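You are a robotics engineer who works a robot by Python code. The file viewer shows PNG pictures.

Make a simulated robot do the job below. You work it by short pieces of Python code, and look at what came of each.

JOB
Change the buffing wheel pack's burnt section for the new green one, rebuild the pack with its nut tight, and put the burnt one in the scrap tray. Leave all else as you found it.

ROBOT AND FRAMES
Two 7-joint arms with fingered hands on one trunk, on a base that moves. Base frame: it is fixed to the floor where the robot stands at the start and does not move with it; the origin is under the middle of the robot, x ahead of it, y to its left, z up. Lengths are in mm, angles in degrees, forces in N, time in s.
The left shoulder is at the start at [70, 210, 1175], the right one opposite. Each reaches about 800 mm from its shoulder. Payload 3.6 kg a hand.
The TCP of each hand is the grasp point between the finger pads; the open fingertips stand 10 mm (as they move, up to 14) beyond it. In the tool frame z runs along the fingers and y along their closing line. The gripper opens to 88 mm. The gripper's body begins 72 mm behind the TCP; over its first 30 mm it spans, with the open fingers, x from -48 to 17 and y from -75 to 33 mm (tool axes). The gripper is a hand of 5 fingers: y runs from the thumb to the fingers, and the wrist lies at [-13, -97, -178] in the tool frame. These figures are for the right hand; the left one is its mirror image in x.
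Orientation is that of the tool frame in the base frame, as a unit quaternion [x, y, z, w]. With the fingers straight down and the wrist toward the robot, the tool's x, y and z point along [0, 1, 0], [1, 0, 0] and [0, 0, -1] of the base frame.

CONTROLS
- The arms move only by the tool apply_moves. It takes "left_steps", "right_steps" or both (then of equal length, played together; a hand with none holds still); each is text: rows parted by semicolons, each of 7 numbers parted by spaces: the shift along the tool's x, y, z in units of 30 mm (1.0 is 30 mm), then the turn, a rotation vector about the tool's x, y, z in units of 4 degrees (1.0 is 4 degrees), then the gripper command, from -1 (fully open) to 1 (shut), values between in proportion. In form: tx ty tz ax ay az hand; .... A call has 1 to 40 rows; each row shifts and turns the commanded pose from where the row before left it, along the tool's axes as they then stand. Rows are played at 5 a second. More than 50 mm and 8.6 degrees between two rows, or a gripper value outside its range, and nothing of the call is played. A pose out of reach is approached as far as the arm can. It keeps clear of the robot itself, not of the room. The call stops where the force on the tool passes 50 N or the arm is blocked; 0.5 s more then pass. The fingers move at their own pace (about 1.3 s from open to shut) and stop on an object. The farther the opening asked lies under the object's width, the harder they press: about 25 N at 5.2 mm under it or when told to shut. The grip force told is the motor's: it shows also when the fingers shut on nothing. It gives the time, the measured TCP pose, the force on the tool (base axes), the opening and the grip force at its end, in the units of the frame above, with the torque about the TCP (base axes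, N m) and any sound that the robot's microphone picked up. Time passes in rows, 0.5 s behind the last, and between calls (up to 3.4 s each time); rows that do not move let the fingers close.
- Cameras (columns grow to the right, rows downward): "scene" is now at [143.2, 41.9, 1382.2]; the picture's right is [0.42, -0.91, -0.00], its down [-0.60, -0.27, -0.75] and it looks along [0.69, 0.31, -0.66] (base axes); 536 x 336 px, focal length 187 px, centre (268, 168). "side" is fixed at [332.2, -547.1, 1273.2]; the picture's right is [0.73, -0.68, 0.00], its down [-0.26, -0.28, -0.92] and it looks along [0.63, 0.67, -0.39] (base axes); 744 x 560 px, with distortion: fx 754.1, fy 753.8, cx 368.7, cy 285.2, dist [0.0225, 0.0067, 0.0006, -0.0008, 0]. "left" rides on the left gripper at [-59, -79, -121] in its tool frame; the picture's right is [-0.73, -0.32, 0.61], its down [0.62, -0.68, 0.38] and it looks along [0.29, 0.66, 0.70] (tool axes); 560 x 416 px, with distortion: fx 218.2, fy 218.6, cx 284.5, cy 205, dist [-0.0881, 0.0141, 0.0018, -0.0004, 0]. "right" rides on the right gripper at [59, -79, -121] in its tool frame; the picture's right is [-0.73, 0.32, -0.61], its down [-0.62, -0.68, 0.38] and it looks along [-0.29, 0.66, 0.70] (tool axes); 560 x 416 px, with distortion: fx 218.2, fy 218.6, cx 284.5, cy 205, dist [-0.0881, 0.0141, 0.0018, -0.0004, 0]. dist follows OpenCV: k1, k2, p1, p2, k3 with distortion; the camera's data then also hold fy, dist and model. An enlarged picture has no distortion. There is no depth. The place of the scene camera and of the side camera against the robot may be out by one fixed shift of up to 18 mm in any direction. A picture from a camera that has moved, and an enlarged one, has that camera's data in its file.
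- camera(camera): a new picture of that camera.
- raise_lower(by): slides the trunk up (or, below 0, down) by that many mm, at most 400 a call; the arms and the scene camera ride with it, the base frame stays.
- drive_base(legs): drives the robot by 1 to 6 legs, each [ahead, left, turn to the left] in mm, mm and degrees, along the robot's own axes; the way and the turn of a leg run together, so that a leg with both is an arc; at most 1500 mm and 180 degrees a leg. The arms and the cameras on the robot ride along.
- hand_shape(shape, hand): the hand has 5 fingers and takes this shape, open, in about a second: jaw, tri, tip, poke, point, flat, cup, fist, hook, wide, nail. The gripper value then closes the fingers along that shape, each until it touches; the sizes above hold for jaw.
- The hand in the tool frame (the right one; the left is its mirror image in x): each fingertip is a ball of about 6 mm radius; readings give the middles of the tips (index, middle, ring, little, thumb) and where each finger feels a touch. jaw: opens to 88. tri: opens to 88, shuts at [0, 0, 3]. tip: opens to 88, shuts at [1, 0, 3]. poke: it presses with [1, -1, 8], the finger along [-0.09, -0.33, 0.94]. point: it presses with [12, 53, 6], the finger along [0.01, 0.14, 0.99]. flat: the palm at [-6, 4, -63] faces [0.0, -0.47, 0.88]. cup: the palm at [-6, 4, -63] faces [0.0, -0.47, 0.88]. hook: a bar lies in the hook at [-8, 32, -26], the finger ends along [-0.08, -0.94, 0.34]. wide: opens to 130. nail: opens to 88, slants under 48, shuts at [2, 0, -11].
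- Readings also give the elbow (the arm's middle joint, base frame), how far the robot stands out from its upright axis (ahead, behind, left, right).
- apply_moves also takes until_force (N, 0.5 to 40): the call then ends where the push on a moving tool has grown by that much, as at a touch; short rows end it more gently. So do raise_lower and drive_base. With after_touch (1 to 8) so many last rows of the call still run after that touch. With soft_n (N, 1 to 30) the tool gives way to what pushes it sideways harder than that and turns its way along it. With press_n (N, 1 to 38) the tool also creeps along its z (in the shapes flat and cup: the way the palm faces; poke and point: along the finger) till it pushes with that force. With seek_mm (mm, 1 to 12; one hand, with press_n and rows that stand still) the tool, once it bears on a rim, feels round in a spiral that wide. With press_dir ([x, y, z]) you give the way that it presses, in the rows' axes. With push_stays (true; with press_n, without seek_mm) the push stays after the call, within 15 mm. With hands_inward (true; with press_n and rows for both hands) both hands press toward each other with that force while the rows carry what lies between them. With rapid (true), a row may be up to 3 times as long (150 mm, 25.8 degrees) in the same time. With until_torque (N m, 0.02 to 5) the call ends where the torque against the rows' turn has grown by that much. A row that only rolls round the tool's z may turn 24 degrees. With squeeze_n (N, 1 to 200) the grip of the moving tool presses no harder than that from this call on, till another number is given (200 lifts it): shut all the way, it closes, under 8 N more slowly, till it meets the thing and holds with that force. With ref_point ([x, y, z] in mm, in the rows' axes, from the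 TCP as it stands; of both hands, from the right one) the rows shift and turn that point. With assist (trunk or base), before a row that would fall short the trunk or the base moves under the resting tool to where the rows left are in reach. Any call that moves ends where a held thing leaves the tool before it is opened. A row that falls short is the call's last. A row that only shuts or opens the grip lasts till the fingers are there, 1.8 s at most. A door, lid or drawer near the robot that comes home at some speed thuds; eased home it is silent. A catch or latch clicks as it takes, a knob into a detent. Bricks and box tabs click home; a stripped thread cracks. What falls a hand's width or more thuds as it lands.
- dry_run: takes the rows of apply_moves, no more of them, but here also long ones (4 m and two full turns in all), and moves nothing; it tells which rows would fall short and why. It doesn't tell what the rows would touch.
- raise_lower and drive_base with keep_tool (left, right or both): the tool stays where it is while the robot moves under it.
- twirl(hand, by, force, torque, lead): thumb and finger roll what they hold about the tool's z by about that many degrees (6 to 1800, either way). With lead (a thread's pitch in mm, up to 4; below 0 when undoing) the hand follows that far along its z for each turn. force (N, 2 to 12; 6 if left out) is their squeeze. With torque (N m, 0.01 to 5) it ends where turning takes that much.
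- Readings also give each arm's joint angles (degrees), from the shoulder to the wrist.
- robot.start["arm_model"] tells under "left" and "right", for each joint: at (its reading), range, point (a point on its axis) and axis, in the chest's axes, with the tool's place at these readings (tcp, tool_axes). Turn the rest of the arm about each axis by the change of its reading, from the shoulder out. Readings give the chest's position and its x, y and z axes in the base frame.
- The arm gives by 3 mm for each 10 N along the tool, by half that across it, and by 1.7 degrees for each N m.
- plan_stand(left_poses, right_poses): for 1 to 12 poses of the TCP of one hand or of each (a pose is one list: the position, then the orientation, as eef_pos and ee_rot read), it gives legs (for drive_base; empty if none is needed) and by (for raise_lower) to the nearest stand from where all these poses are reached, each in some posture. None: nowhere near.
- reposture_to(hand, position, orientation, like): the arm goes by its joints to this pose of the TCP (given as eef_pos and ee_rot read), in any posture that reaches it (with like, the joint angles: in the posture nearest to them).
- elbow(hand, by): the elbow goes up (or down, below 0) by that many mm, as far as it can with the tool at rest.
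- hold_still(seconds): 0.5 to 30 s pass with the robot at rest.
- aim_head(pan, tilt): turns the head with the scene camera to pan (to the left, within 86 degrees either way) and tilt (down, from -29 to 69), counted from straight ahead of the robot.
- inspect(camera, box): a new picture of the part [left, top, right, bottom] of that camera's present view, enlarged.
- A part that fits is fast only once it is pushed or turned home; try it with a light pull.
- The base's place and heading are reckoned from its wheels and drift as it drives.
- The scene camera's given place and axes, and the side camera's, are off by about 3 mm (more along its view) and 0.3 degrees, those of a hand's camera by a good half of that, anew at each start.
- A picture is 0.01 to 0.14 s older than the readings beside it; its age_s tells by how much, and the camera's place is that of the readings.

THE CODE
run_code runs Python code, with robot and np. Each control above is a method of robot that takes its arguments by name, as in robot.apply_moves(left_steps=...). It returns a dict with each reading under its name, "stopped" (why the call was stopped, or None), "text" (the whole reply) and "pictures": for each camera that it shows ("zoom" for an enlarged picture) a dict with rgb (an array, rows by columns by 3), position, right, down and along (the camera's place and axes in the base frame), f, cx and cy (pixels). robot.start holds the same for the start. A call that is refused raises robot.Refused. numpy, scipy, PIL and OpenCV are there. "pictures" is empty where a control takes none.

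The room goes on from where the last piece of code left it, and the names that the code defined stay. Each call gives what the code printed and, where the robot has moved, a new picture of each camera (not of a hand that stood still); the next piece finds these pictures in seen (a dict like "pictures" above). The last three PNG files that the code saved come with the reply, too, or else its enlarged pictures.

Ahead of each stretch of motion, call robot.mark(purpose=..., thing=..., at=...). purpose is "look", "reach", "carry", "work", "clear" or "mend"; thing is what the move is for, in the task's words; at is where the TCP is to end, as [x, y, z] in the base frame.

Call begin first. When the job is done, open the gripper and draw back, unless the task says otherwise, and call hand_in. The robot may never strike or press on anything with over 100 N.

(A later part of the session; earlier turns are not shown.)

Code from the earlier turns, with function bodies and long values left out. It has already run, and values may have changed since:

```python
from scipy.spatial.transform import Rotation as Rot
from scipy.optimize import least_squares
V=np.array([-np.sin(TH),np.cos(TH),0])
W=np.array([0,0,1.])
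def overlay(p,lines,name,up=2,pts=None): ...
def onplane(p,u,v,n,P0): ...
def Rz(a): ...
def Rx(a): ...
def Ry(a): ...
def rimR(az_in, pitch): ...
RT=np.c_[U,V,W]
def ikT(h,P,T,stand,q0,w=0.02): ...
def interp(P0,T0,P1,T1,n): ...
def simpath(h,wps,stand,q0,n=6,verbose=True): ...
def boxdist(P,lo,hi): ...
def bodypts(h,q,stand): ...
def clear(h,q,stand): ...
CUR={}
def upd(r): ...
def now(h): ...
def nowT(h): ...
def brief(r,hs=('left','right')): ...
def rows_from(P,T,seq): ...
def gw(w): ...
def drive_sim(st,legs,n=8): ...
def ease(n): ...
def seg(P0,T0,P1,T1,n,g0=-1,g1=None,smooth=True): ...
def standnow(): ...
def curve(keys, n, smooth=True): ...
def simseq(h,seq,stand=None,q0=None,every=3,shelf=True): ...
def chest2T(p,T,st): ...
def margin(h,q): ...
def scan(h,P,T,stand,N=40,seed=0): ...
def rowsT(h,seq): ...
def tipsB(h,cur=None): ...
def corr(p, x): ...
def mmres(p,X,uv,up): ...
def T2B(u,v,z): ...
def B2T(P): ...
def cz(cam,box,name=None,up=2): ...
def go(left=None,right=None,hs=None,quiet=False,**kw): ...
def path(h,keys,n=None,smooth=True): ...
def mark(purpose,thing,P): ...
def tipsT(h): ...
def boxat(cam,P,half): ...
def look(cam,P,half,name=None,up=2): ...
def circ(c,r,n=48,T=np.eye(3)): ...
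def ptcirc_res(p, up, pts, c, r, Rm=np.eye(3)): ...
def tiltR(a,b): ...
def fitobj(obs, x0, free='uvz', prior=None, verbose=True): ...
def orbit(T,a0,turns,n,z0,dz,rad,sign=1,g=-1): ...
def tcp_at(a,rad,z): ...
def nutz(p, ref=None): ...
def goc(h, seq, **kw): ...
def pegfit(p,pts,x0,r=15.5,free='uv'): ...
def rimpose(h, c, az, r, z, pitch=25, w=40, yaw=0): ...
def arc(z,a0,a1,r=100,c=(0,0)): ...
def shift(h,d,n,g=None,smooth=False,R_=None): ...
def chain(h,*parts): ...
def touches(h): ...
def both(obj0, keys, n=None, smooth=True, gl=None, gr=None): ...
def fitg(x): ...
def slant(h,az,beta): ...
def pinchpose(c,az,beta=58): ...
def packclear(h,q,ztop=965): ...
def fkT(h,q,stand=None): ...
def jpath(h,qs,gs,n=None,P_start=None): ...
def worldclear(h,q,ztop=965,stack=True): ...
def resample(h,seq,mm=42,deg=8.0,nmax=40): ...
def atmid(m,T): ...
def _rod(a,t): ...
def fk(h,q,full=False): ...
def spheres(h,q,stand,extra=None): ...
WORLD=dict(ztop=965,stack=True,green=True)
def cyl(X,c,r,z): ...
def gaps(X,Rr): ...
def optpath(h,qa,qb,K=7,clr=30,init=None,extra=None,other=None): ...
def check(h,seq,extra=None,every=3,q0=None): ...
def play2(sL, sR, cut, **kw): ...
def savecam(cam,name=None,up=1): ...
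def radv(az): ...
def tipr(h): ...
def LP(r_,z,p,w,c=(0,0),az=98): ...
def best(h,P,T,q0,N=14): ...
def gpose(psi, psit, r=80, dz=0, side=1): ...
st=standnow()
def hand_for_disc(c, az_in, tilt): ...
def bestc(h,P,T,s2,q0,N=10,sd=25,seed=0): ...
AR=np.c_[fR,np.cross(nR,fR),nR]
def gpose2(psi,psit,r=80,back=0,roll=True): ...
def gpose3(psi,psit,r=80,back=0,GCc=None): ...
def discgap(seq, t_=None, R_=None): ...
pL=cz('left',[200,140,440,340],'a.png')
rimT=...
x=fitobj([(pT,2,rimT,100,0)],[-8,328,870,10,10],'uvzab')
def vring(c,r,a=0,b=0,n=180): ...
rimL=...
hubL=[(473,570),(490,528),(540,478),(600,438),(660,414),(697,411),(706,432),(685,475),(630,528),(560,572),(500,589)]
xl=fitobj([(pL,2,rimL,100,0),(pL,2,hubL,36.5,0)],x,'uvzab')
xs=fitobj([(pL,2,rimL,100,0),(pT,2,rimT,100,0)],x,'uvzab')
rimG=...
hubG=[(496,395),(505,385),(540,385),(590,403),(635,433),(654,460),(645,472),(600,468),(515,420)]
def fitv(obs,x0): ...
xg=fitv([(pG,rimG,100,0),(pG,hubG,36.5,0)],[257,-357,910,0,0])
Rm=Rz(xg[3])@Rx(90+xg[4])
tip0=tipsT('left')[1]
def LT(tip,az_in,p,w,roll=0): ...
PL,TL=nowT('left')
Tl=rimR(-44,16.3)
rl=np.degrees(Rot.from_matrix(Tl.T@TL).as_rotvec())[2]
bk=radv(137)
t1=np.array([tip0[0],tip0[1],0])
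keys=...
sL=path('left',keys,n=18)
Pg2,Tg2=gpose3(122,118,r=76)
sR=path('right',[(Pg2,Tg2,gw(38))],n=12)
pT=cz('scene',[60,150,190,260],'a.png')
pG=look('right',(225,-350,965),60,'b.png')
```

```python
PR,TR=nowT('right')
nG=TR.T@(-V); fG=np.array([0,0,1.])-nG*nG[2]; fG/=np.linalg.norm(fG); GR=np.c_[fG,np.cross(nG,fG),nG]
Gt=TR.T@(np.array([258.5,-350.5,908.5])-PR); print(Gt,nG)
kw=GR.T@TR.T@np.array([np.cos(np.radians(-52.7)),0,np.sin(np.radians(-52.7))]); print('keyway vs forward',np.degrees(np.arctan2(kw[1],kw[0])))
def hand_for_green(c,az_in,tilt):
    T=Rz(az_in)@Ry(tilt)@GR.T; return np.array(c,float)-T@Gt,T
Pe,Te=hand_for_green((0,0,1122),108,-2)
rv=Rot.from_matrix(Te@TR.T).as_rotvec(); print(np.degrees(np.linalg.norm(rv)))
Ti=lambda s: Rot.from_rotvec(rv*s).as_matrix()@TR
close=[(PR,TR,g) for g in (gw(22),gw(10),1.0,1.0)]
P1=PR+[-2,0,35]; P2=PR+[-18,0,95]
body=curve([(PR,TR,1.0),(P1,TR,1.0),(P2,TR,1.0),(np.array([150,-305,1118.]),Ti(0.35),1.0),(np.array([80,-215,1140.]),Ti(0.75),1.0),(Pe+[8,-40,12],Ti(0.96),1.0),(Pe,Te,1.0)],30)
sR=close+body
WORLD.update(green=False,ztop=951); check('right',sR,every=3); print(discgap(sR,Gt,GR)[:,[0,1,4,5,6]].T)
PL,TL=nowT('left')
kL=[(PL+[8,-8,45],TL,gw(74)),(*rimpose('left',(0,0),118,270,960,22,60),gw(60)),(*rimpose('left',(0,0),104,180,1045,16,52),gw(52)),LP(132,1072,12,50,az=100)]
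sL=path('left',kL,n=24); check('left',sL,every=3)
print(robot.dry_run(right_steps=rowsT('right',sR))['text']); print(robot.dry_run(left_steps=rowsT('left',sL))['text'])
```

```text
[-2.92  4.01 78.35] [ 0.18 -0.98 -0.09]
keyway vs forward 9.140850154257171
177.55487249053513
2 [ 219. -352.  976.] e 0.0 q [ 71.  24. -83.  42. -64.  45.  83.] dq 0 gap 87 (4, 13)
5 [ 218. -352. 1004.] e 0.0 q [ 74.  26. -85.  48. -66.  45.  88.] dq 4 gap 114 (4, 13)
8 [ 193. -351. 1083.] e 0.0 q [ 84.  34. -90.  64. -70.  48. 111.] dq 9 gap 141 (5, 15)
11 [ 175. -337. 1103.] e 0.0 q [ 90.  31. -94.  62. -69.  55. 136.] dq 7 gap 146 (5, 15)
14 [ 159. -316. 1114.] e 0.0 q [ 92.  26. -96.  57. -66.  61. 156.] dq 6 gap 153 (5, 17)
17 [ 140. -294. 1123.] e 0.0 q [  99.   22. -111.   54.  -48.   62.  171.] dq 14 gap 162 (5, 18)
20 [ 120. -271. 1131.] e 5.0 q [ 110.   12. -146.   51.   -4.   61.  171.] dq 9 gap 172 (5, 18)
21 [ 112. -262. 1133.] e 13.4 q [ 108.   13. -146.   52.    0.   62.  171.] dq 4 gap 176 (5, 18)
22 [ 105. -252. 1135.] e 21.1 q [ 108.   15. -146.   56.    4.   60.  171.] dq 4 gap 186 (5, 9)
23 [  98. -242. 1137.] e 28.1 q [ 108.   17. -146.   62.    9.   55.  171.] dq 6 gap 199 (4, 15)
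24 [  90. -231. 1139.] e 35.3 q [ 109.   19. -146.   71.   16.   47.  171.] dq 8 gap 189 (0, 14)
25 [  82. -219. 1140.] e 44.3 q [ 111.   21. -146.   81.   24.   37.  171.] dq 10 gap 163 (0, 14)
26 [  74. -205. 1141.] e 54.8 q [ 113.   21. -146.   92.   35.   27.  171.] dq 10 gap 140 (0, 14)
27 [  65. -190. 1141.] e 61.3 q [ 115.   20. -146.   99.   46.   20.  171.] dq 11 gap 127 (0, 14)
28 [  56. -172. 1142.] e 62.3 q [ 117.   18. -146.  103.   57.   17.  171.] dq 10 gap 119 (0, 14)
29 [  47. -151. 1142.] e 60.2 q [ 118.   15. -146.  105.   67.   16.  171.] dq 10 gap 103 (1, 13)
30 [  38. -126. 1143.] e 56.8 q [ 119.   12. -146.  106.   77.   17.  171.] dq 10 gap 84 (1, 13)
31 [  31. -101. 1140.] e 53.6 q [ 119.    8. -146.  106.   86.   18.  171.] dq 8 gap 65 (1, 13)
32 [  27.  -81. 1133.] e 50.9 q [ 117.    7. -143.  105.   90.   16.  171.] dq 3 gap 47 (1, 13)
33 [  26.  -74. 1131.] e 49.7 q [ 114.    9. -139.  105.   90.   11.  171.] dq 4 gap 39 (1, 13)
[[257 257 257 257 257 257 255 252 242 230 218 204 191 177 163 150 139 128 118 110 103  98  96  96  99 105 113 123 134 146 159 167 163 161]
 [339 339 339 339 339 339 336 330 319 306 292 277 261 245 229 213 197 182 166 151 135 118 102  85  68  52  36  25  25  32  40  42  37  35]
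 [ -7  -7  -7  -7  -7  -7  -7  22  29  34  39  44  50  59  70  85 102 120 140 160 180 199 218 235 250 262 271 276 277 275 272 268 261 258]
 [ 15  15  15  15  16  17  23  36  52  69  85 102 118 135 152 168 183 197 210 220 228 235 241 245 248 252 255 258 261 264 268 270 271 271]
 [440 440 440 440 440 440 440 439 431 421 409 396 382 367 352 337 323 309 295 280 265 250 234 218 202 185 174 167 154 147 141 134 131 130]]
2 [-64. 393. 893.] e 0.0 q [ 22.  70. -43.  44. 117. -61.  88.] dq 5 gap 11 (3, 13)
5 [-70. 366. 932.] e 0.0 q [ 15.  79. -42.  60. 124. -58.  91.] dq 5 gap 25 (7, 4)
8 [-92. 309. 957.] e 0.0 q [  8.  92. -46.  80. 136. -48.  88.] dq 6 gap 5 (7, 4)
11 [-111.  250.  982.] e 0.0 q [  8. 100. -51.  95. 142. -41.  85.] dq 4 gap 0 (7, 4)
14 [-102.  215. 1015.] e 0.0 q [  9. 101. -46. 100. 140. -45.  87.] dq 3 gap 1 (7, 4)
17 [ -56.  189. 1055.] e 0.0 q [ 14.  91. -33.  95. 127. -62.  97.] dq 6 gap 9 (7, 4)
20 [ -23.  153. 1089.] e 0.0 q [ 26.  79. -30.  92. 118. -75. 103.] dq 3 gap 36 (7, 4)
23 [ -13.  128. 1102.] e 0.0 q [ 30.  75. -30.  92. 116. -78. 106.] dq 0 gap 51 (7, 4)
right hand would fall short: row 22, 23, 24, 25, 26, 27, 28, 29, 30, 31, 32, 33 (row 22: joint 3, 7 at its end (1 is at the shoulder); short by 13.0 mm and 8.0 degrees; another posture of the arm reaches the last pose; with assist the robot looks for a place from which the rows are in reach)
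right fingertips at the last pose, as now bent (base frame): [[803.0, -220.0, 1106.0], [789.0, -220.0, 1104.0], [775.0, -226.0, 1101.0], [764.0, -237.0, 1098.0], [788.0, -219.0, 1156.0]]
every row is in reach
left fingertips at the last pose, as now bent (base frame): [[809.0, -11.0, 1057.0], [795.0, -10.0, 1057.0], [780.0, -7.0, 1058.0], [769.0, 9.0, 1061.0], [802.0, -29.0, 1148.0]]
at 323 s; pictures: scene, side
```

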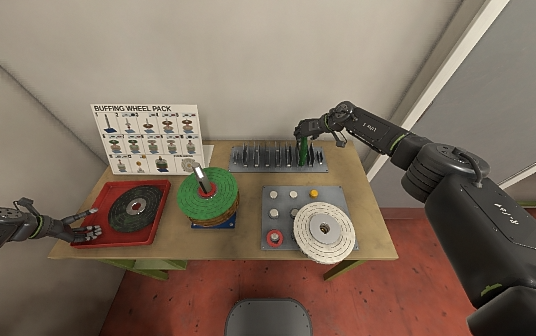

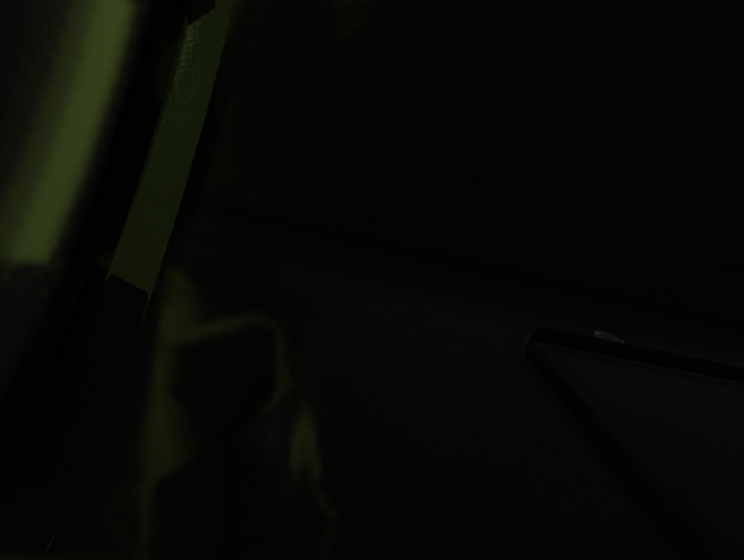

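```python
EV=np.array([0,1.,0]); EU=np.array([1.,0,0])
PR,TR=nowT('right'); GCm=np.array([258.5,-350.8,908.5])
f=TR[:,2]*[1,0,1]; f/=np.linalg.norm(f); Tp=np.c_[f,np.cross(-EV,f),-EV]@AR.T
print('pre-roll',np.degrees(Rot.from_matrix(TR.T@Tp).as_rotvec()))
Pp=PR.copy(); Pp[1]=GCm[1]-2.5
GR=AR; Gt=Tp.T@(GCm-Pp); print(Gt)
kw=GR.T@Tp.T@np.array([np.cos(np.radians(-52.7)),0,np.sin(np.radians(-52.7))]); print('keyway vs forward',np.degrees(np.arctan2(kw[1],kw[0])))
Pe,Te=hand_for_green((0,0,1122),108,-2)
Tm=hand_for_green((0,0,0),92,18)[1]
rv=Rot.from_matrix(Tm@Tp.T).as_rotvec(); print(np.degrees(np.linalg.norm(rv)))
Ti=lambda s: Rot.from_rotvec(rv*s).as_matrix()@Tp
close=[(p,t,g) for (p,t,_),g in zip(seg(PR,TR,Pp,Tp,3,smooth=False),(gw(24),gw(12),1.0))]+[(Pp,Tp,1.0)]
body=curve([(Pp,Tp,1.0),(Pp+[-2,0,35],Tp,1.0),(Pp+[-20,0,95],Tp,1.0),(np.array([150,-310,1115.]),Ti(0.35),1.0),(np.array([85,-245,1150.]),Ti(0.8),1.0),(np.array([55,-195,1152.]),Ti(1.0),1.0),(Pe+[8,-40,10],hand_for_green((0,0,0),105,0)[1],1.0),(Pe,Te,1.0)],34)
sR=close+body
check('right',sR,every=3); print(discgap(sR,Gt,GR)[:,[1,4,5]].T)
kL=[(PL+[10,-10,45],TL,gw(74)),(np.array([-15,325,985.]),rimR(-62,20),gw(60)),(np.array([-8,225,1060.]),rimR(-75,15),gw(52)),LP(132,1072,12,50,az=100)]
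sL=path('left',kL,n=24); check('left',sL,every=3)
print(robot.dry_run(right_steps=rowsT('right',sR))['text']); print(robot.dry_run(left_steps=rowsT('left',sL))['text'])
```

```text
pre-roll [ -3.15  -0.24 -12.24]
[-3.02 -0.41 78.47]
keyway vs forward 9.565931982361047
165.39071785698135
2 [ 219. -353.  976.] e 0.0 q [ 73.  15. -80.  24. -61.  59.  62.] dq 8 gap 84 (4, 13)
5 [ 218. -353. 1003.] e 0.0 q [ 75.  20. -81.  33. -62.  58.  69.] dq 6 gap 111 (4, 13)
8 [ 192. -352. 1081.] e 0.0 q [ 81.  33. -83.  59. -66.  58.  79.] dq 5 gap 165 (5, 15)
11 [ 173. -339. 1100.] e 0.0 q [ 81.  37. -82.  70. -68.  57.  65.] dq 5 gap 173 (5, 12)
14 [ 158. -319. 1110.] e 0.0 q [ 80.  39. -80.  76. -70.  58.  49.] dq 5 gap 182 (5, 12)
17 [ 141. -302. 1121.] e 0.0 q [ 79.  40. -79.  82. -71.  59.  33.] dq 5 gap 197 (5, 12)
20 [ 123. -286. 1134.] e 0.0 q [ 79.  41. -78.  86. -73.  61.  16.] dq 5 gap 217 (5, 12)
23 [ 105. -268. 1144.] e 0.0 q [ 79.  41. -77.  89. -75.  63.  -0.] dq 5 gap 224 (0, 14)
26 [  87. -248. 1150.] e 0.0 q [ 80.  40. -77.  92. -77.  65. -16.] dq 5 gap 215 (0, 14)
29 [  69. -222. 1152.] e 0.0 q [ 80.  38. -77.  94. -80.  65. -32.] dq 4 gap 201 (0, 14)
32 [  50. -180. 1150.] e 0.0 q [ 78.  33. -77.  93. -81.  63. -47.] dq 5 gap 171 (1, 14)
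35 [  32. -100. 1128.] e 0.0 q [ 68.  22. -72.  82. -72.  59. -65.] dq 4 gap 78 (1, 13)
37 [  27.  -74. 1122.] e 0.0 q [ 68.  18. -72.  78. -72.  58. -67.] dq 1 gap 50 (1, 13)
[[350 355 360 360 360 359 357 352 356 358 356 351 344 333 319 303 286 268 249 230 212 193 174 155 137 119 102  84  68  52  37  20  19  30  40  40
   37  35]
 [ -7  -7  -7  -7  -7  -7  -7  21  33  44  53  62  70  78  86  94 104 114 124 135 146 156 167 176 186 194 202 208 214 220 226 232 245 254 259 259
  259 258]
 [ 13  13  13  13  13  14  20  33  36  41  45  51  57  64  72  81  90 100 109 118 126 134 141 149 156 163 171 180 189 198 209 220 231 242 254 264
  269 271]]
2 [-66. 392. 890.] e 0.0 q [ 21.  69. -42.  44. 118. -61.  88.] dq 5 gap 8 (3, 13)
5 [-46. 372. 935.] e 0.0 q [ 25.  72. -42.  49. 117. -66.  88.] dq 3 gap 52 (3, 13)
8 [-20. 339. 972.] e 0.0 q [ 32.  70. -41.  49. 115. -75.  84.] dq 2 gap 69 (7, 4)
11 [ -12.  300. 1008.] e 0.0 q [ 33.  73. -41.  58. 116. -78.  86.] dq 3 gap 63 (7, 4)
14 [  -9.  254. 1042.] e 0.0 q [ 34.  75. -40.  68. 117. -79.  90.] dq 3 gap 56 (7, 4)
17 [  -8.  206. 1070.] e 0.0 q [ 35.  76. -39.  78. 119. -79.  94.] dq 3 gap 52 (7, 4)
20 [ -11.  155. 1093.] e 0.0 q [ 35.  77. -39.  88. 119. -77. 101.] dq 3 gap 50 (7, 4)
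23 [ -13.  128. 1102.] e 0.0 q [ 36.  77. -39.  92. 119. -76. 105.] dq 0 gap 51 (7, 4)
every row is in reach
right fingertips at the last pose, as now bent (base frame): [[804.0, -219.0, 1097.0], [790.0, -219.0, 1095.0], [777.0, -224.0, 1092.0], [765.0, -235.0, 1089.0], [790.0, -220.0, 1147.0]]
every row is in reach
left fingertips at the last pose, as now bent (base frame): [[809.0, -11.0, 1057.0], [795.0, -10.0, 1057.0], [780.0, -7.0, 1058.0], [769.0, 9.0, 1061.0], [803.0, -29.0, 1149.0]]
at 323 s; pictures: scene, side
```

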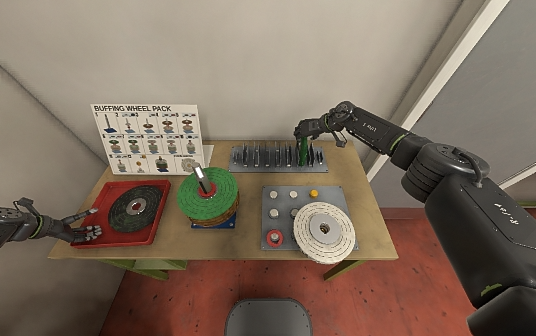

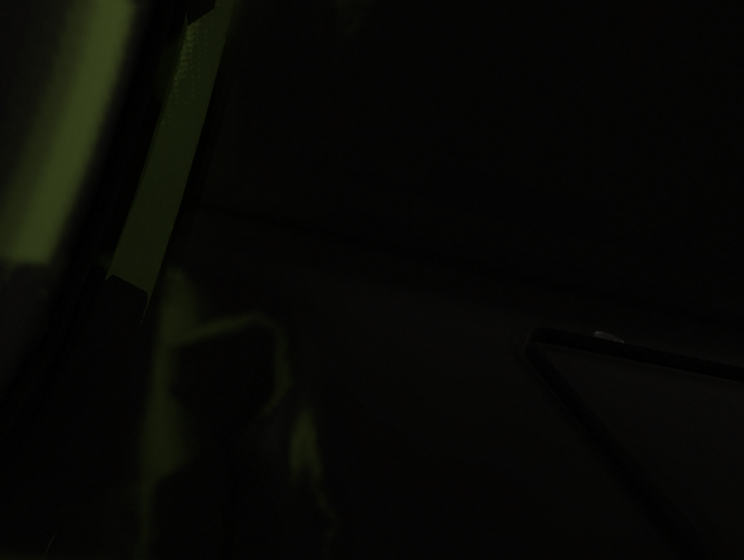

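```python
n2=np.array([0.14,-0.99,0.0]); n2/=np.linalg.norm(n2); f2=np.array([0,0,1.]); GR=np.c_[f2,np.cross(n2,f2),n2]
Tp=np.c_[f,np.cross(-EV,f),-EV]@GR.T; Gt=Tp.T@(GCm-Pp)
Pe,Te=hand_for_green((22,-135,1135),100,2)
Tm=hand_for_green((0,0,0),88,16)[1]; rv=Rot.from_matrix(Tm@Tp.T).as_rotvec(); print(np.degrees(np.linalg.norm(rv)))
Ti=lambda s: Rot.from_rotvec(rv*s).as_matrix()@Tp
close=[(p,t,g) for (p,t,_),g in zip(seg(PR,TR,Pp,Tp,3,smooth=False),(gw(24),gw(12),1.0))]+[(Pp,Tp,1.0)]*2
body=curve([(Pp,Tp,1.0),(Pp+[-2,0,35],Tp,1.0),(Pp+[-20,0,95],Tp,1.0),(np.array([150,-318,1112.]),Ti(0.35),1.0),(np.array([85,-268,1138.]),Ti(0.8),1.0),(np.array([58,-240,1140.]),Ti(1.0),1.0),(Pe,Te,1.0)],33)
sR=close+body; check('right',sR,every=8); print(discgap(sR,Gt,GR)[:,[1,4,5]].T.min(1))
mark('carry','green section',Pe)
r=go(sL,sR)
print(CUR['right_fingertips'])
c0=nowT('right')[0]+nowT('right')[1]@Gt
pB=look('right',c0,110,'a.png'); pC=look('scene',c0,75,'b.png'); pD=look('left',c0,90,'c.png')
```

```text
161.84774912117882
7 [ 213. -353. 1035.] e 0.0 q [ 78.  26. -84.  46. -65.  55.  81.] dq 8 gap 135 (5, 15)
15 [ 159. -326. 1107.] e 0.0 q [ 80.  40. -82.  79. -71.  54.  55.] dq 5 gap 184 (5, 12)
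23 [ 113. -291. 1130.] e 0.0 q [ 78.  45. -78.  91. -74.  57.  10.] dq 5 gap 229 (0, 14)
31 [  68. -251. 1140.] e 0.0 q [ 77.  43. -77.  96. -79.  62. -34.] dq 5 gap 210 (0, 14)
37 [  39. -212. 1140.] e 0.0 q [ 69.  39. -71.  92. -67.  61. -64.] dq 1 gap 177 (0, 14)
[43 -7 13]
t 331.2 stopped: None
left T [ -13.8  127.6 1103.3] z [ 0.17 -0.96 -0.21] y [-0.04  0.21 -0.98] F [-0.61 -0.46  0.4 ] M [ 0.01 -0.01 -0.02] w 50.4 gf 0.1
   q [35.4, 77.8, -38.5, 93.1, 119.1, -75.1, 104.3] elb [-350.  302. 1253.]
right T [  38.6 -212.6 1140. ] z [-0.18  0.98 -0.03] y [ 0.15 -0.01 -0.99] F [-0.77  0.63 -1.5 ] M [-0.15  0.01  0.  ] w 4.8 gf 25.0
   q [67.3, 39.6, -69.5, 92.4, -67.9, 60.6, -64.0] elb [-172. -590. 1220.]
  > right_touch: [[4.5, 6.0, 2.5], [-7.0, 3.2, 4.0], [-23.2, 0.9, 0.7], -, [-1.2, -8.9, 1.9]]
  > left joints allow a turn about the tool's z of: [50.0, -10.0]
  > right joints allow a turn about the tool's z of: [40.0, -90.0]
[[3.6, 8.7, 2.8], [-7.4, 6.4, 2.8], [-21.9, 5.8, -0.5], [-36.8, 4.2, -10.0], [0.1, -11.7, 2.2]]
at 331 s; pictures: scene, right, left, side, a.png, b.png, c.png
```

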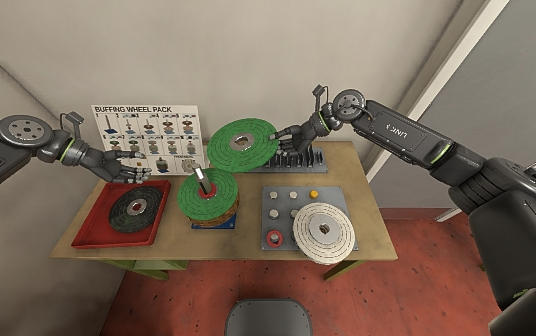

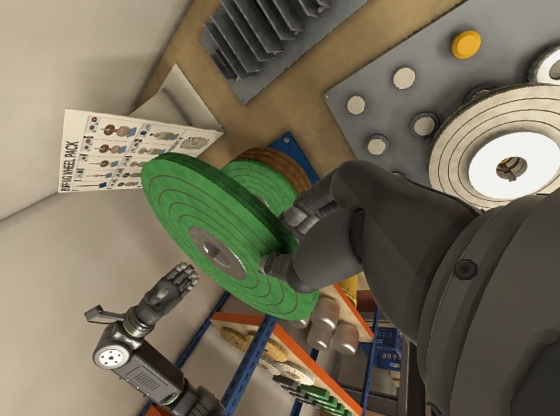

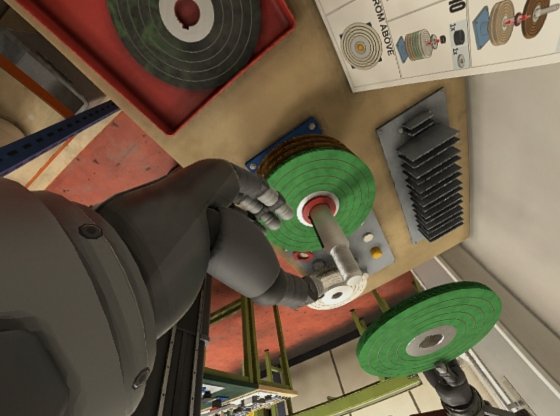

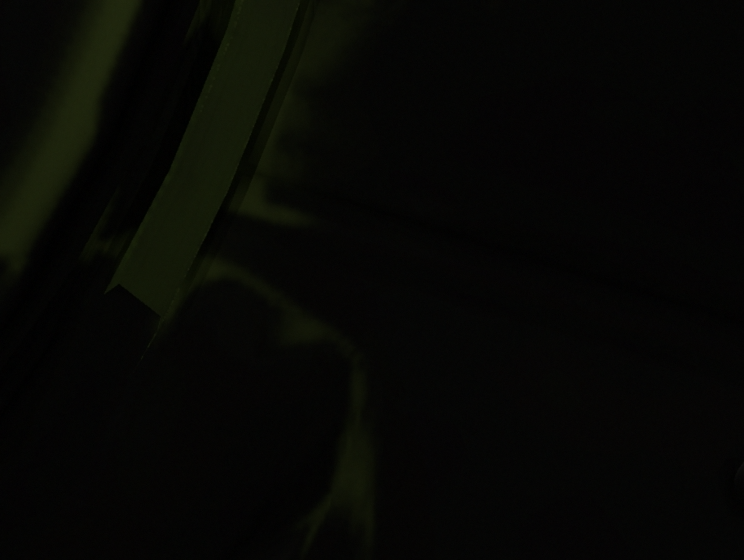

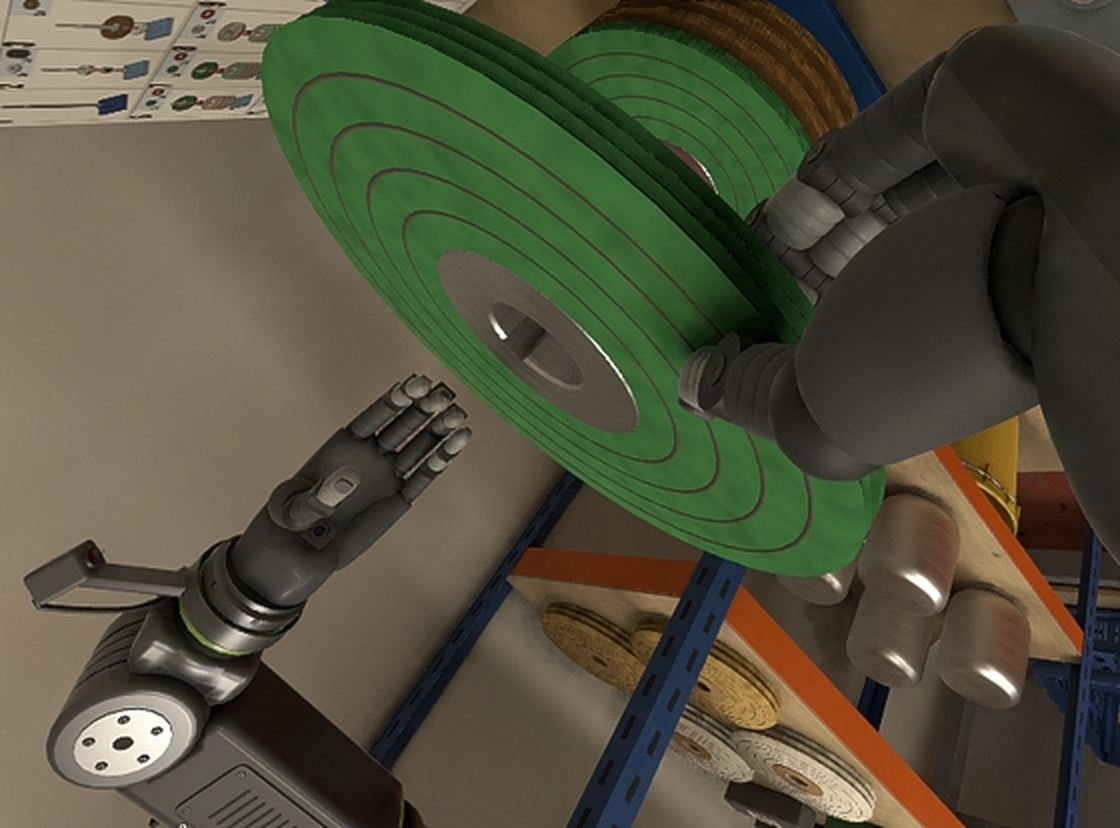

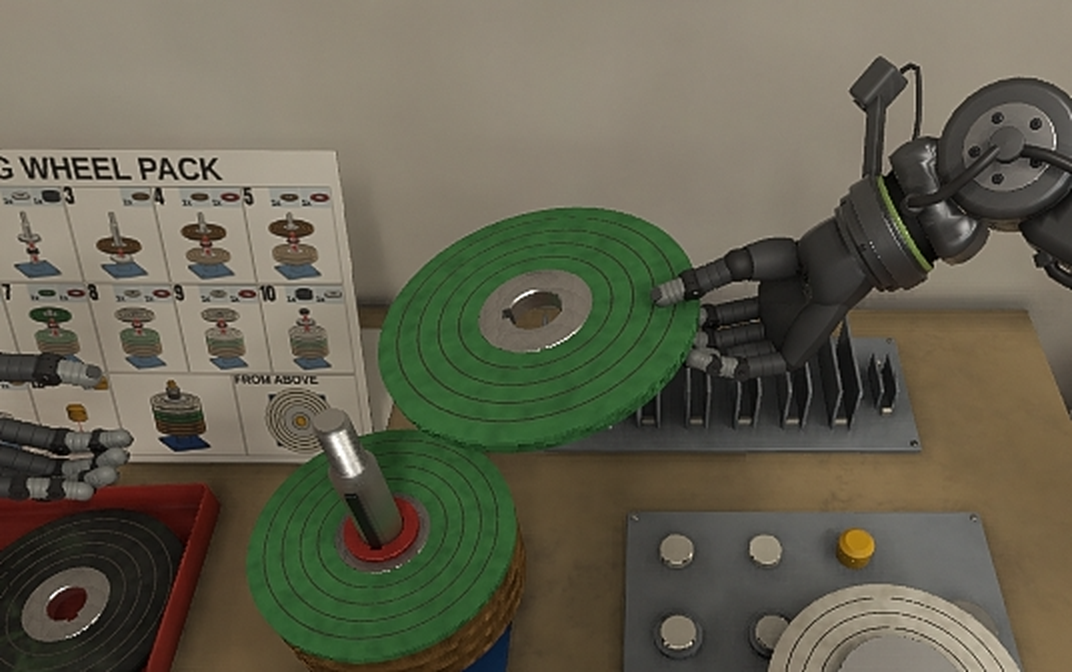

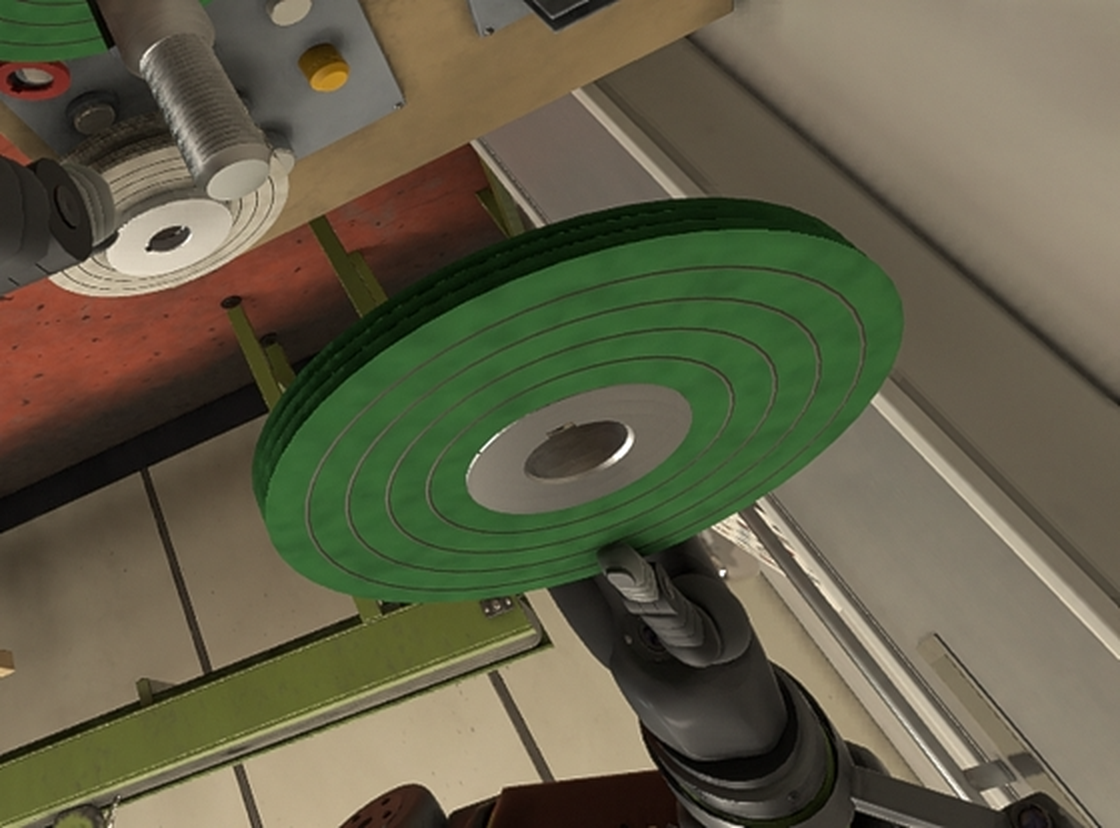

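```python
rimB=[(263,75),(275,35),(310,14),(370,17),(450,42),(540,90),(640,170),(720,248),(790,330),(868,520),(855,560),(815,576),(750,568),(660,535),(560,475),(460,395),(370,290),(300,175)]
hubB=[(437,265),(455,250),(500,260),(560,297),(610,352),(637,405),(630,430),(590,427),(530,390),(475,335),(445,290)]
rimC=[(379,345),(392,305),(440,255),(510,220),(580,207),(640,218),(682,250),(698,320),(680,365),(630,405),(570,430),(500,438),(430,422),(392,388)]
rimD=[(265,505),(285,450),(350,380),(450,315),(560,265),(680,233),(780,229),(860,250),(903,310),(890,370),(840,440),(760,495),(560,585),(450,602),(350,595),(285,560)]
hubD=[(467,478),(490,440),(550,402),(620,384),(670,390),(692,417),(670,460),(610,498),(540,514),(485,506)]
x1=fitobj([(pB,2,rimB,100,0),(pB,2,hubB,36.5,1)],[22,-135,1140,0,0],'uvzab')
x2=fitobj([(pC,2,rimC,100,0)],x1,'uvzab'); x3=fitobj([(pD,2,rimD,100,0),(pD,2,hubD,36.5,1)],x1,'uvzab')
xa=fitobj([(pB,2,rimB,100,0),(pB,2,hubB,36.5,1),(pD,2,rimD,100,0),(pD,2,hubD,36.5,1),(pC,2,rimC,100,0)],x1,'uvzab')
def keyaz(p,x,px,dz=1):
    n=tiltR(x[3],x[4])[:,2]; c=x[:3]+dz*n
    Q=B2T(onplane(p,px[0]/2,px[1]/2,RT@n,T2B(*c)))-c; Q=tiltR(x[3],x[4]).T@Q
    return round(float(np.degrees(np.arctan2(Q[1],Q[0]))),1),round(float(np.hypot(*Q[:2])),1)
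print(keyaz(pC,x2,(503,316)),keyaz(pD,x3,(559,425)))
pE=look('left',xa[:3],28,'a.png'); pF=look('right',xa[:3],28,'b.png')
```

```text
fit [  40.8  -132.96 1134.76   -7.78    1.09] rms 0.72
fit [  42.68 -135.87 1136.36   -7.45    0.6 ] rms 0.94
fit [  41.87 -133.99 1132.8    -9.26    0.09] rms 0.67
fit [  41.92 -133.31 1133.81   -8.78    0.57] rms 1.69
(97.7, 23.0) (93.1, 21.1)
at 331 s; pictures: a.png, b.png
```

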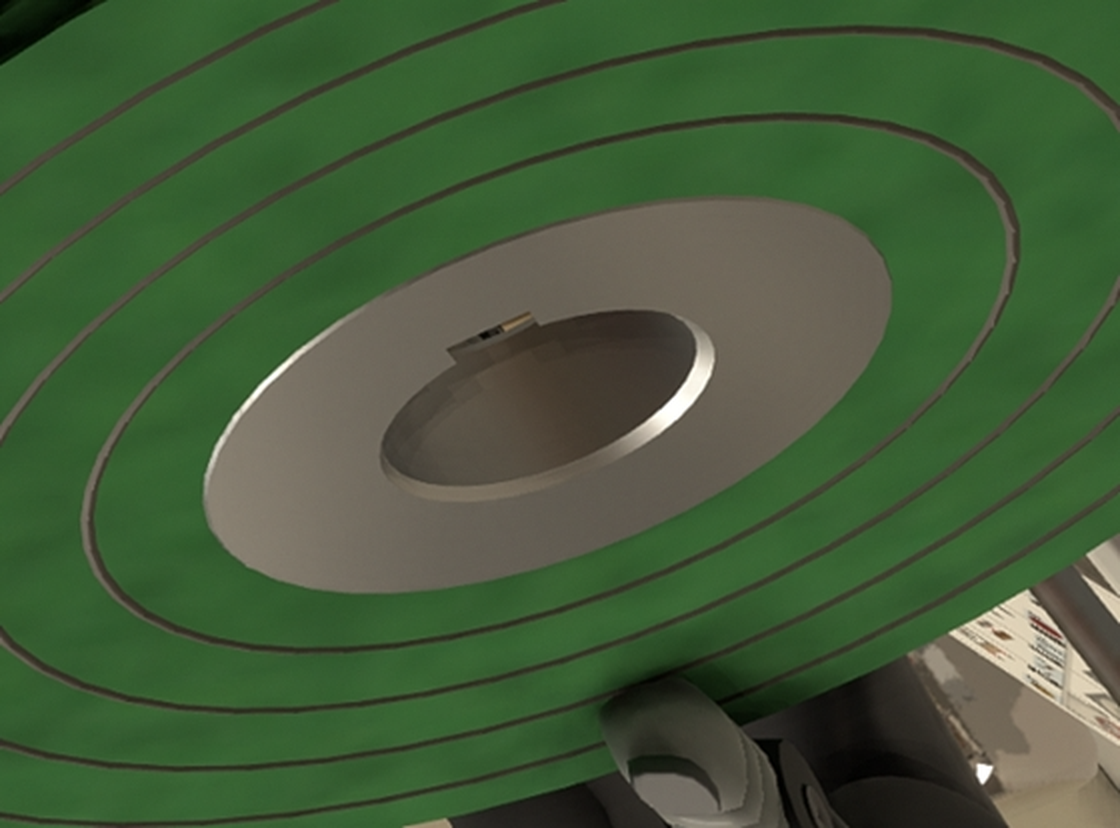

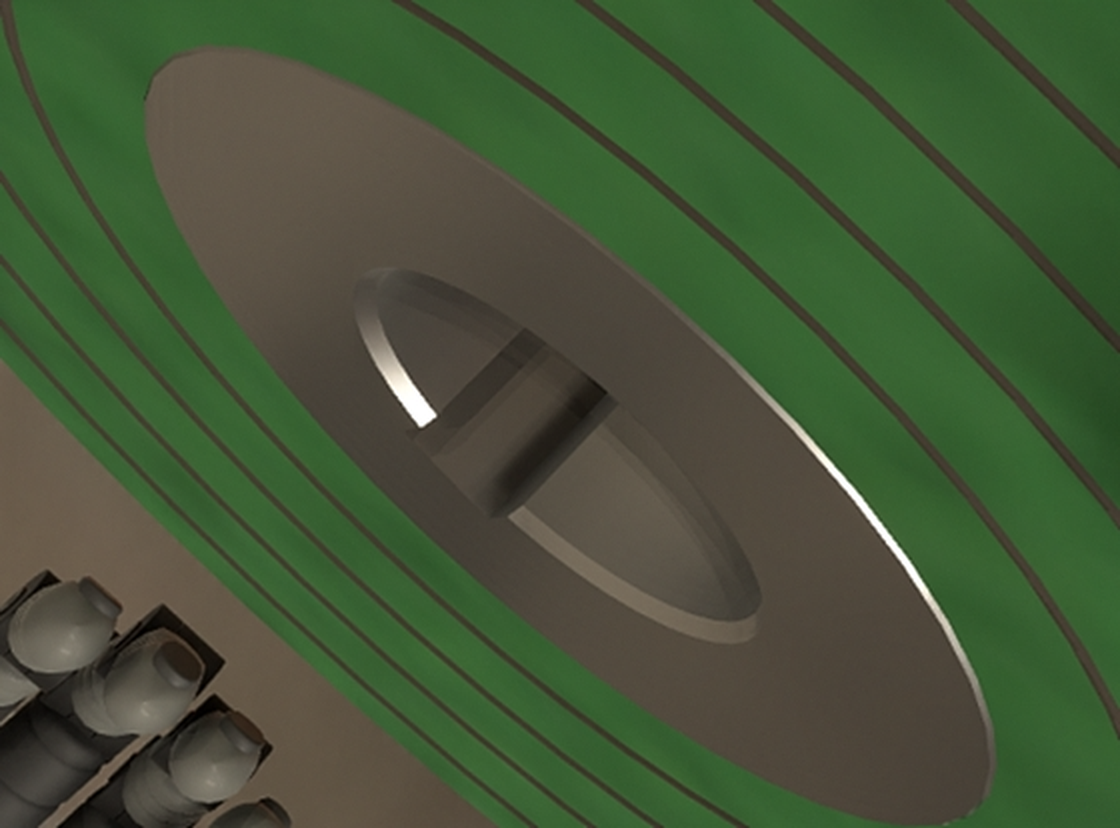

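```python
PR,TR=nowT('right'); x=np.array([41.2,-133.2,1134.2,-8.2,0.8]); Rd=tiltR(x[3],x[4]); n=Rd[:,2]
nG=TR.T@n; fG=np.array([0,0,1.])-nG*nG[2]; fG/=np.linalg.norm(fG); GR=np.c_[fG,np.cross(nG,fG),nG]
Gt=TR.T@(x[:3]-6*n-PR); print(Gt,nG)
kw=GR.T@TR.T@Rd@radv(95); KWREL=np.degrees(np.arctan2(kw[1],kw[0])); print('keyway vs forward',KWREL)
WORLD.update(green=False)
Pe,Te=hand_for_green((0,0,1108),115,0)
sR=path('right',[(*hand_for_green((18,-70,1130),108,-3),1.0),(*hand_for_green((2,-8,1120),114,-2),1.0),(Pe,Te,1.0)],n=13)
sR+=[sR[-1]]*3
check('right',sR,every=4); print(discgap(sR,Gt,GR)[:,1])
def LPr(r_,z,p,w,az,roll=0,c=(0,0)):
    # left pose with the index tip at azimuth az, radius r_, height z
    T=rimR(az+180+3.5,p)@Rz(roll); tip=np.r_[np.array(c)+r_*radv(az)[:2],z]
    return (tip-T@np.array([-5,w/2+5.5,2.6]),T,gw(w))
kL=[LPr(112,1062,12,68,92,3),LPr(86,1066,9,68,88,6),LPr(84,1095.5,6,40,88,8)]
sL=path('left',kL,n=16); check('left',sL,every=4)
print(robot.dry_run(right_steps=rowsT('right',sR))['text']); print(robot.dry_run(left_steps=rowsT('left',sL))['text'])
q=np.array(CUR['left_joint angles'],float)
for az,z in ((88,1095),(88,1040),(98,1040),(106,1040)):
    P,T,_=LPr(84,z,6,14,az,8); q,e1,e2,pts=ikT('left',P,T,st,q); print(az,z,np.round(q),round(e1,1),clear('left',q,st)['upright'])
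```

```text
[14.82 11.5  77.23] [ 0.18 -0.98  0.11]
keyway vs forward -5.255738177852904
3 [  32. -182. 1133.] e 0.0 q [ 64.  35. -68.  88. -64.  60. -71.] dq 2 gap 151 (0, 14)
7 [  23. -126. 1124.] e 0.0 q [ 62.  25. -68.  80. -62.  61. -79.] dq 2 gap 91 (1, 13)
11 [  18.  -79. 1111.] e 0.0 q [ 64.  16. -70.  72. -63.  63. -81.] dq 1 gap 45 (1, 13)
15 [  18.  -77. 1108.] e 0.0 q [ 64.  15. -70.  71. -64.  63. -81.] dq 0 gap 44 (1, 13)
[35 33 34 37 41 45 44 41 39 36 32 24 22 22 22 22]
3 [ -12.  116. 1101.] e 0.0 q [ 36.  75. -39.  93. 118. -76. 103.] dq 0 gap 56 (7, 4)
7 [  -9.   97. 1101.] e 0.0 q [ 37.  73. -39.  93. 116. -76. 101.] dq 0 gap 67 (7, 4)
11 [  -6.   82. 1106.] e 0.0 q [ 37.  71. -39.  93. 117. -76.  98.] dq 1 gap 59 (1, 13)
15 [  -6.   84. 1120.] e 0.0 q [ 37.  71. -37.  93. 120. -76.  96.] dq 0 gap 59 (1, 13)
every row is in reach
right fingertips at the last pose, as now bent (base frame): [[790.0, -218.0, 1100.0], [778.0, -221.0, 1100.0], [763.0, -227.0, 1099.0], [753.0, -239.0, 1096.0], [782.0, -223.0, 1120.0]]
every row is in reach
left fingertips at the last pose, as now bent (base frame): [[810.0, -64.0, 1090.0], [797.0, -61.0, 1087.0], [784.0, -55.0, 1085.0], [774.0, -43.0, 1084.0], [795.0, -67.0, 1151.0]]
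88 1095 [ 36.  71. -38.  91. 120. -75.  94.] 0.0 73
88 1040 [ 32.  67. -40.  87. 118. -72.  88.] 0.0 79
98 1040 [ 24.  76. -40.  99. 122. -56.  95.] 0.0 41
106 1040 [ 20.  83. -42. 107. 123. -42. 101.] 0.0 21
at 331 s; pictures: scene, side
```

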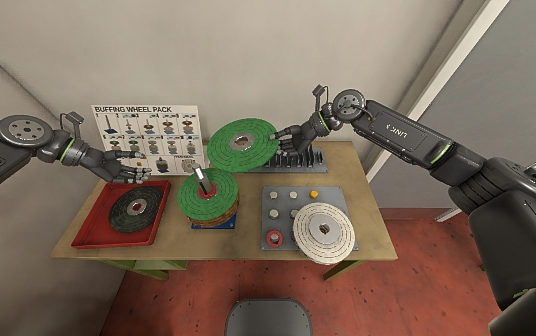

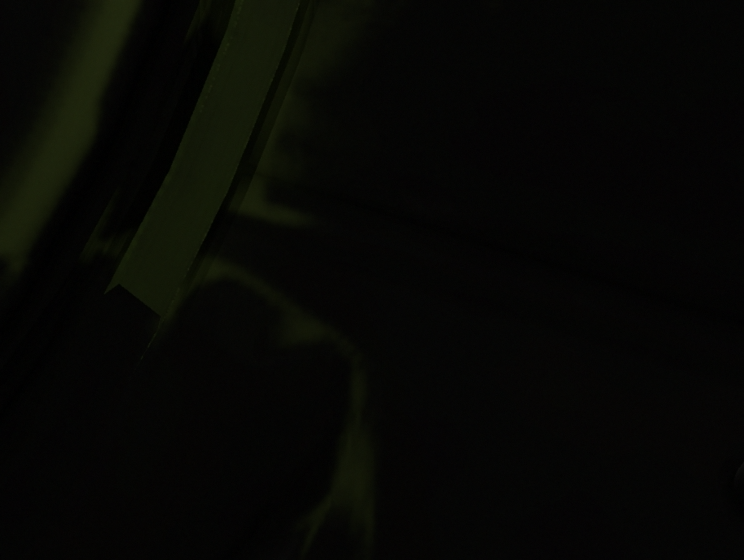

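```python
Pe,Te=hand_for_green((0,0,1108),121,0)
sR=path('right',[(*hand_for_green((18,-70,1130),111,-3),1.0),(*hand_for_green((2,-8,1120),120,-2),1.0),(Pe,Te,1.0)],n=13)
sR+=[sR[-1]]*3
check('right',sR,every=8); print(discgap(sR,Gt,GR)[:,1])
kL=[LPr(112,1062,12,68,90,3),LPr(86,1066,9,68,86,6),LPr(84,1095.5,6,40,86,8)]
sL=path('left',kL,n=16); check('left',sL,every=8)
t=robot.dry_run(right_steps=rowsT('right',sR),left_steps=rowsT('left',sL))['text']; print(t[:80])
assert 'fall short' not in t
mark('carry','green section',Pe)
r=go(sL,sR)
print(tipr('left'),tipr('right'))
pB=look('right',(0,0,1112),110,'a.png'); pC=look('scene',(0,0,1112),70,'b.png'); pD=look('left',(0,0,1112),110,'c.png')
```

```text
7 [  29. -129. 1124.] e 0.0 q [ 63.  22. -67.  74. -60.  66. -84.] dq 3 gap 95 (1, 13)
15 [  26.  -75. 1108.] e 0.0 q [ 66.  10. -70.  60. -61.  72. -90.] dq 0 gap 44 (1, 13)
[35 34 34 37 41 44 45 42 39 36 32 25 22 22 22 22]
7 [  -6.  102. 1101.] e 0.0 q [ 39.  71. -39.  91. 116. -79.  99.] dq 0 gap 74 (7, 4)
15 [  -3.   84. 1120.] e 0.0 q [ 38.  69. -37.  90. 120. -79.  94.] dq 0 gap 59 (1, 13)
every row is in reach
left fingertips at the last pose, as now bent (base frame)
t 335.0 stopped: None
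left T [  -2.6   84.2 1120.4] z [-0.01 -0.99 -0.11] y [ 0.14  0.11 -0.98] F [ 0.24 -0.15 -0.9 ] M [-0.02  0.    0.  ] w 36.8 gf 0.0
   q [45.4, 72.9, -47.6, 91.3, 123.6, -75.0, 92.4] elb [-324.  292. 1244.]
right T [  25.8  -74.3 1108.1] z [-0.51  0.86  0.11] y [ 0.1   0.18 -0.98] F [ 0.46  0.63 -1.  ] M [-0.09 -0.03 -0.02] w 5.8 gf 24.8
   q [67.4, 11.2, -73.2, 61.6, -57.4, 69.0, -90.1] elb [-123. -448. 1196.]
  > left_touch: [[-5.9, 18.7, 2.7], -, -, -, -]
  > right_touch: [[2.9, 7.5, 3.4], [-7.3, 4.9, 3.5], [-22.9, 1.2, 0.4], -, [-0.6, -7.8, 2.6]]
  > left joints allow a turn about the tool's z of: [140.0, -10.0]
  > right joints allow a turn about the tool's z of: [20.0, -80.0]
(array([ 84. ,  84.2,  88.7, 103.4,  79.7]), array([1097.2, 1094.3, 1091.4, 1088.1, 1142.6])) (array([73.9, 76.5, 84.6, 99.9, 79.3]), array([1099.3, 1099.5, 1098.4, 1096.2, 1119.2]))
at 335 s; pictures: scene, right, left, side, a.png, b.png, c.png
```

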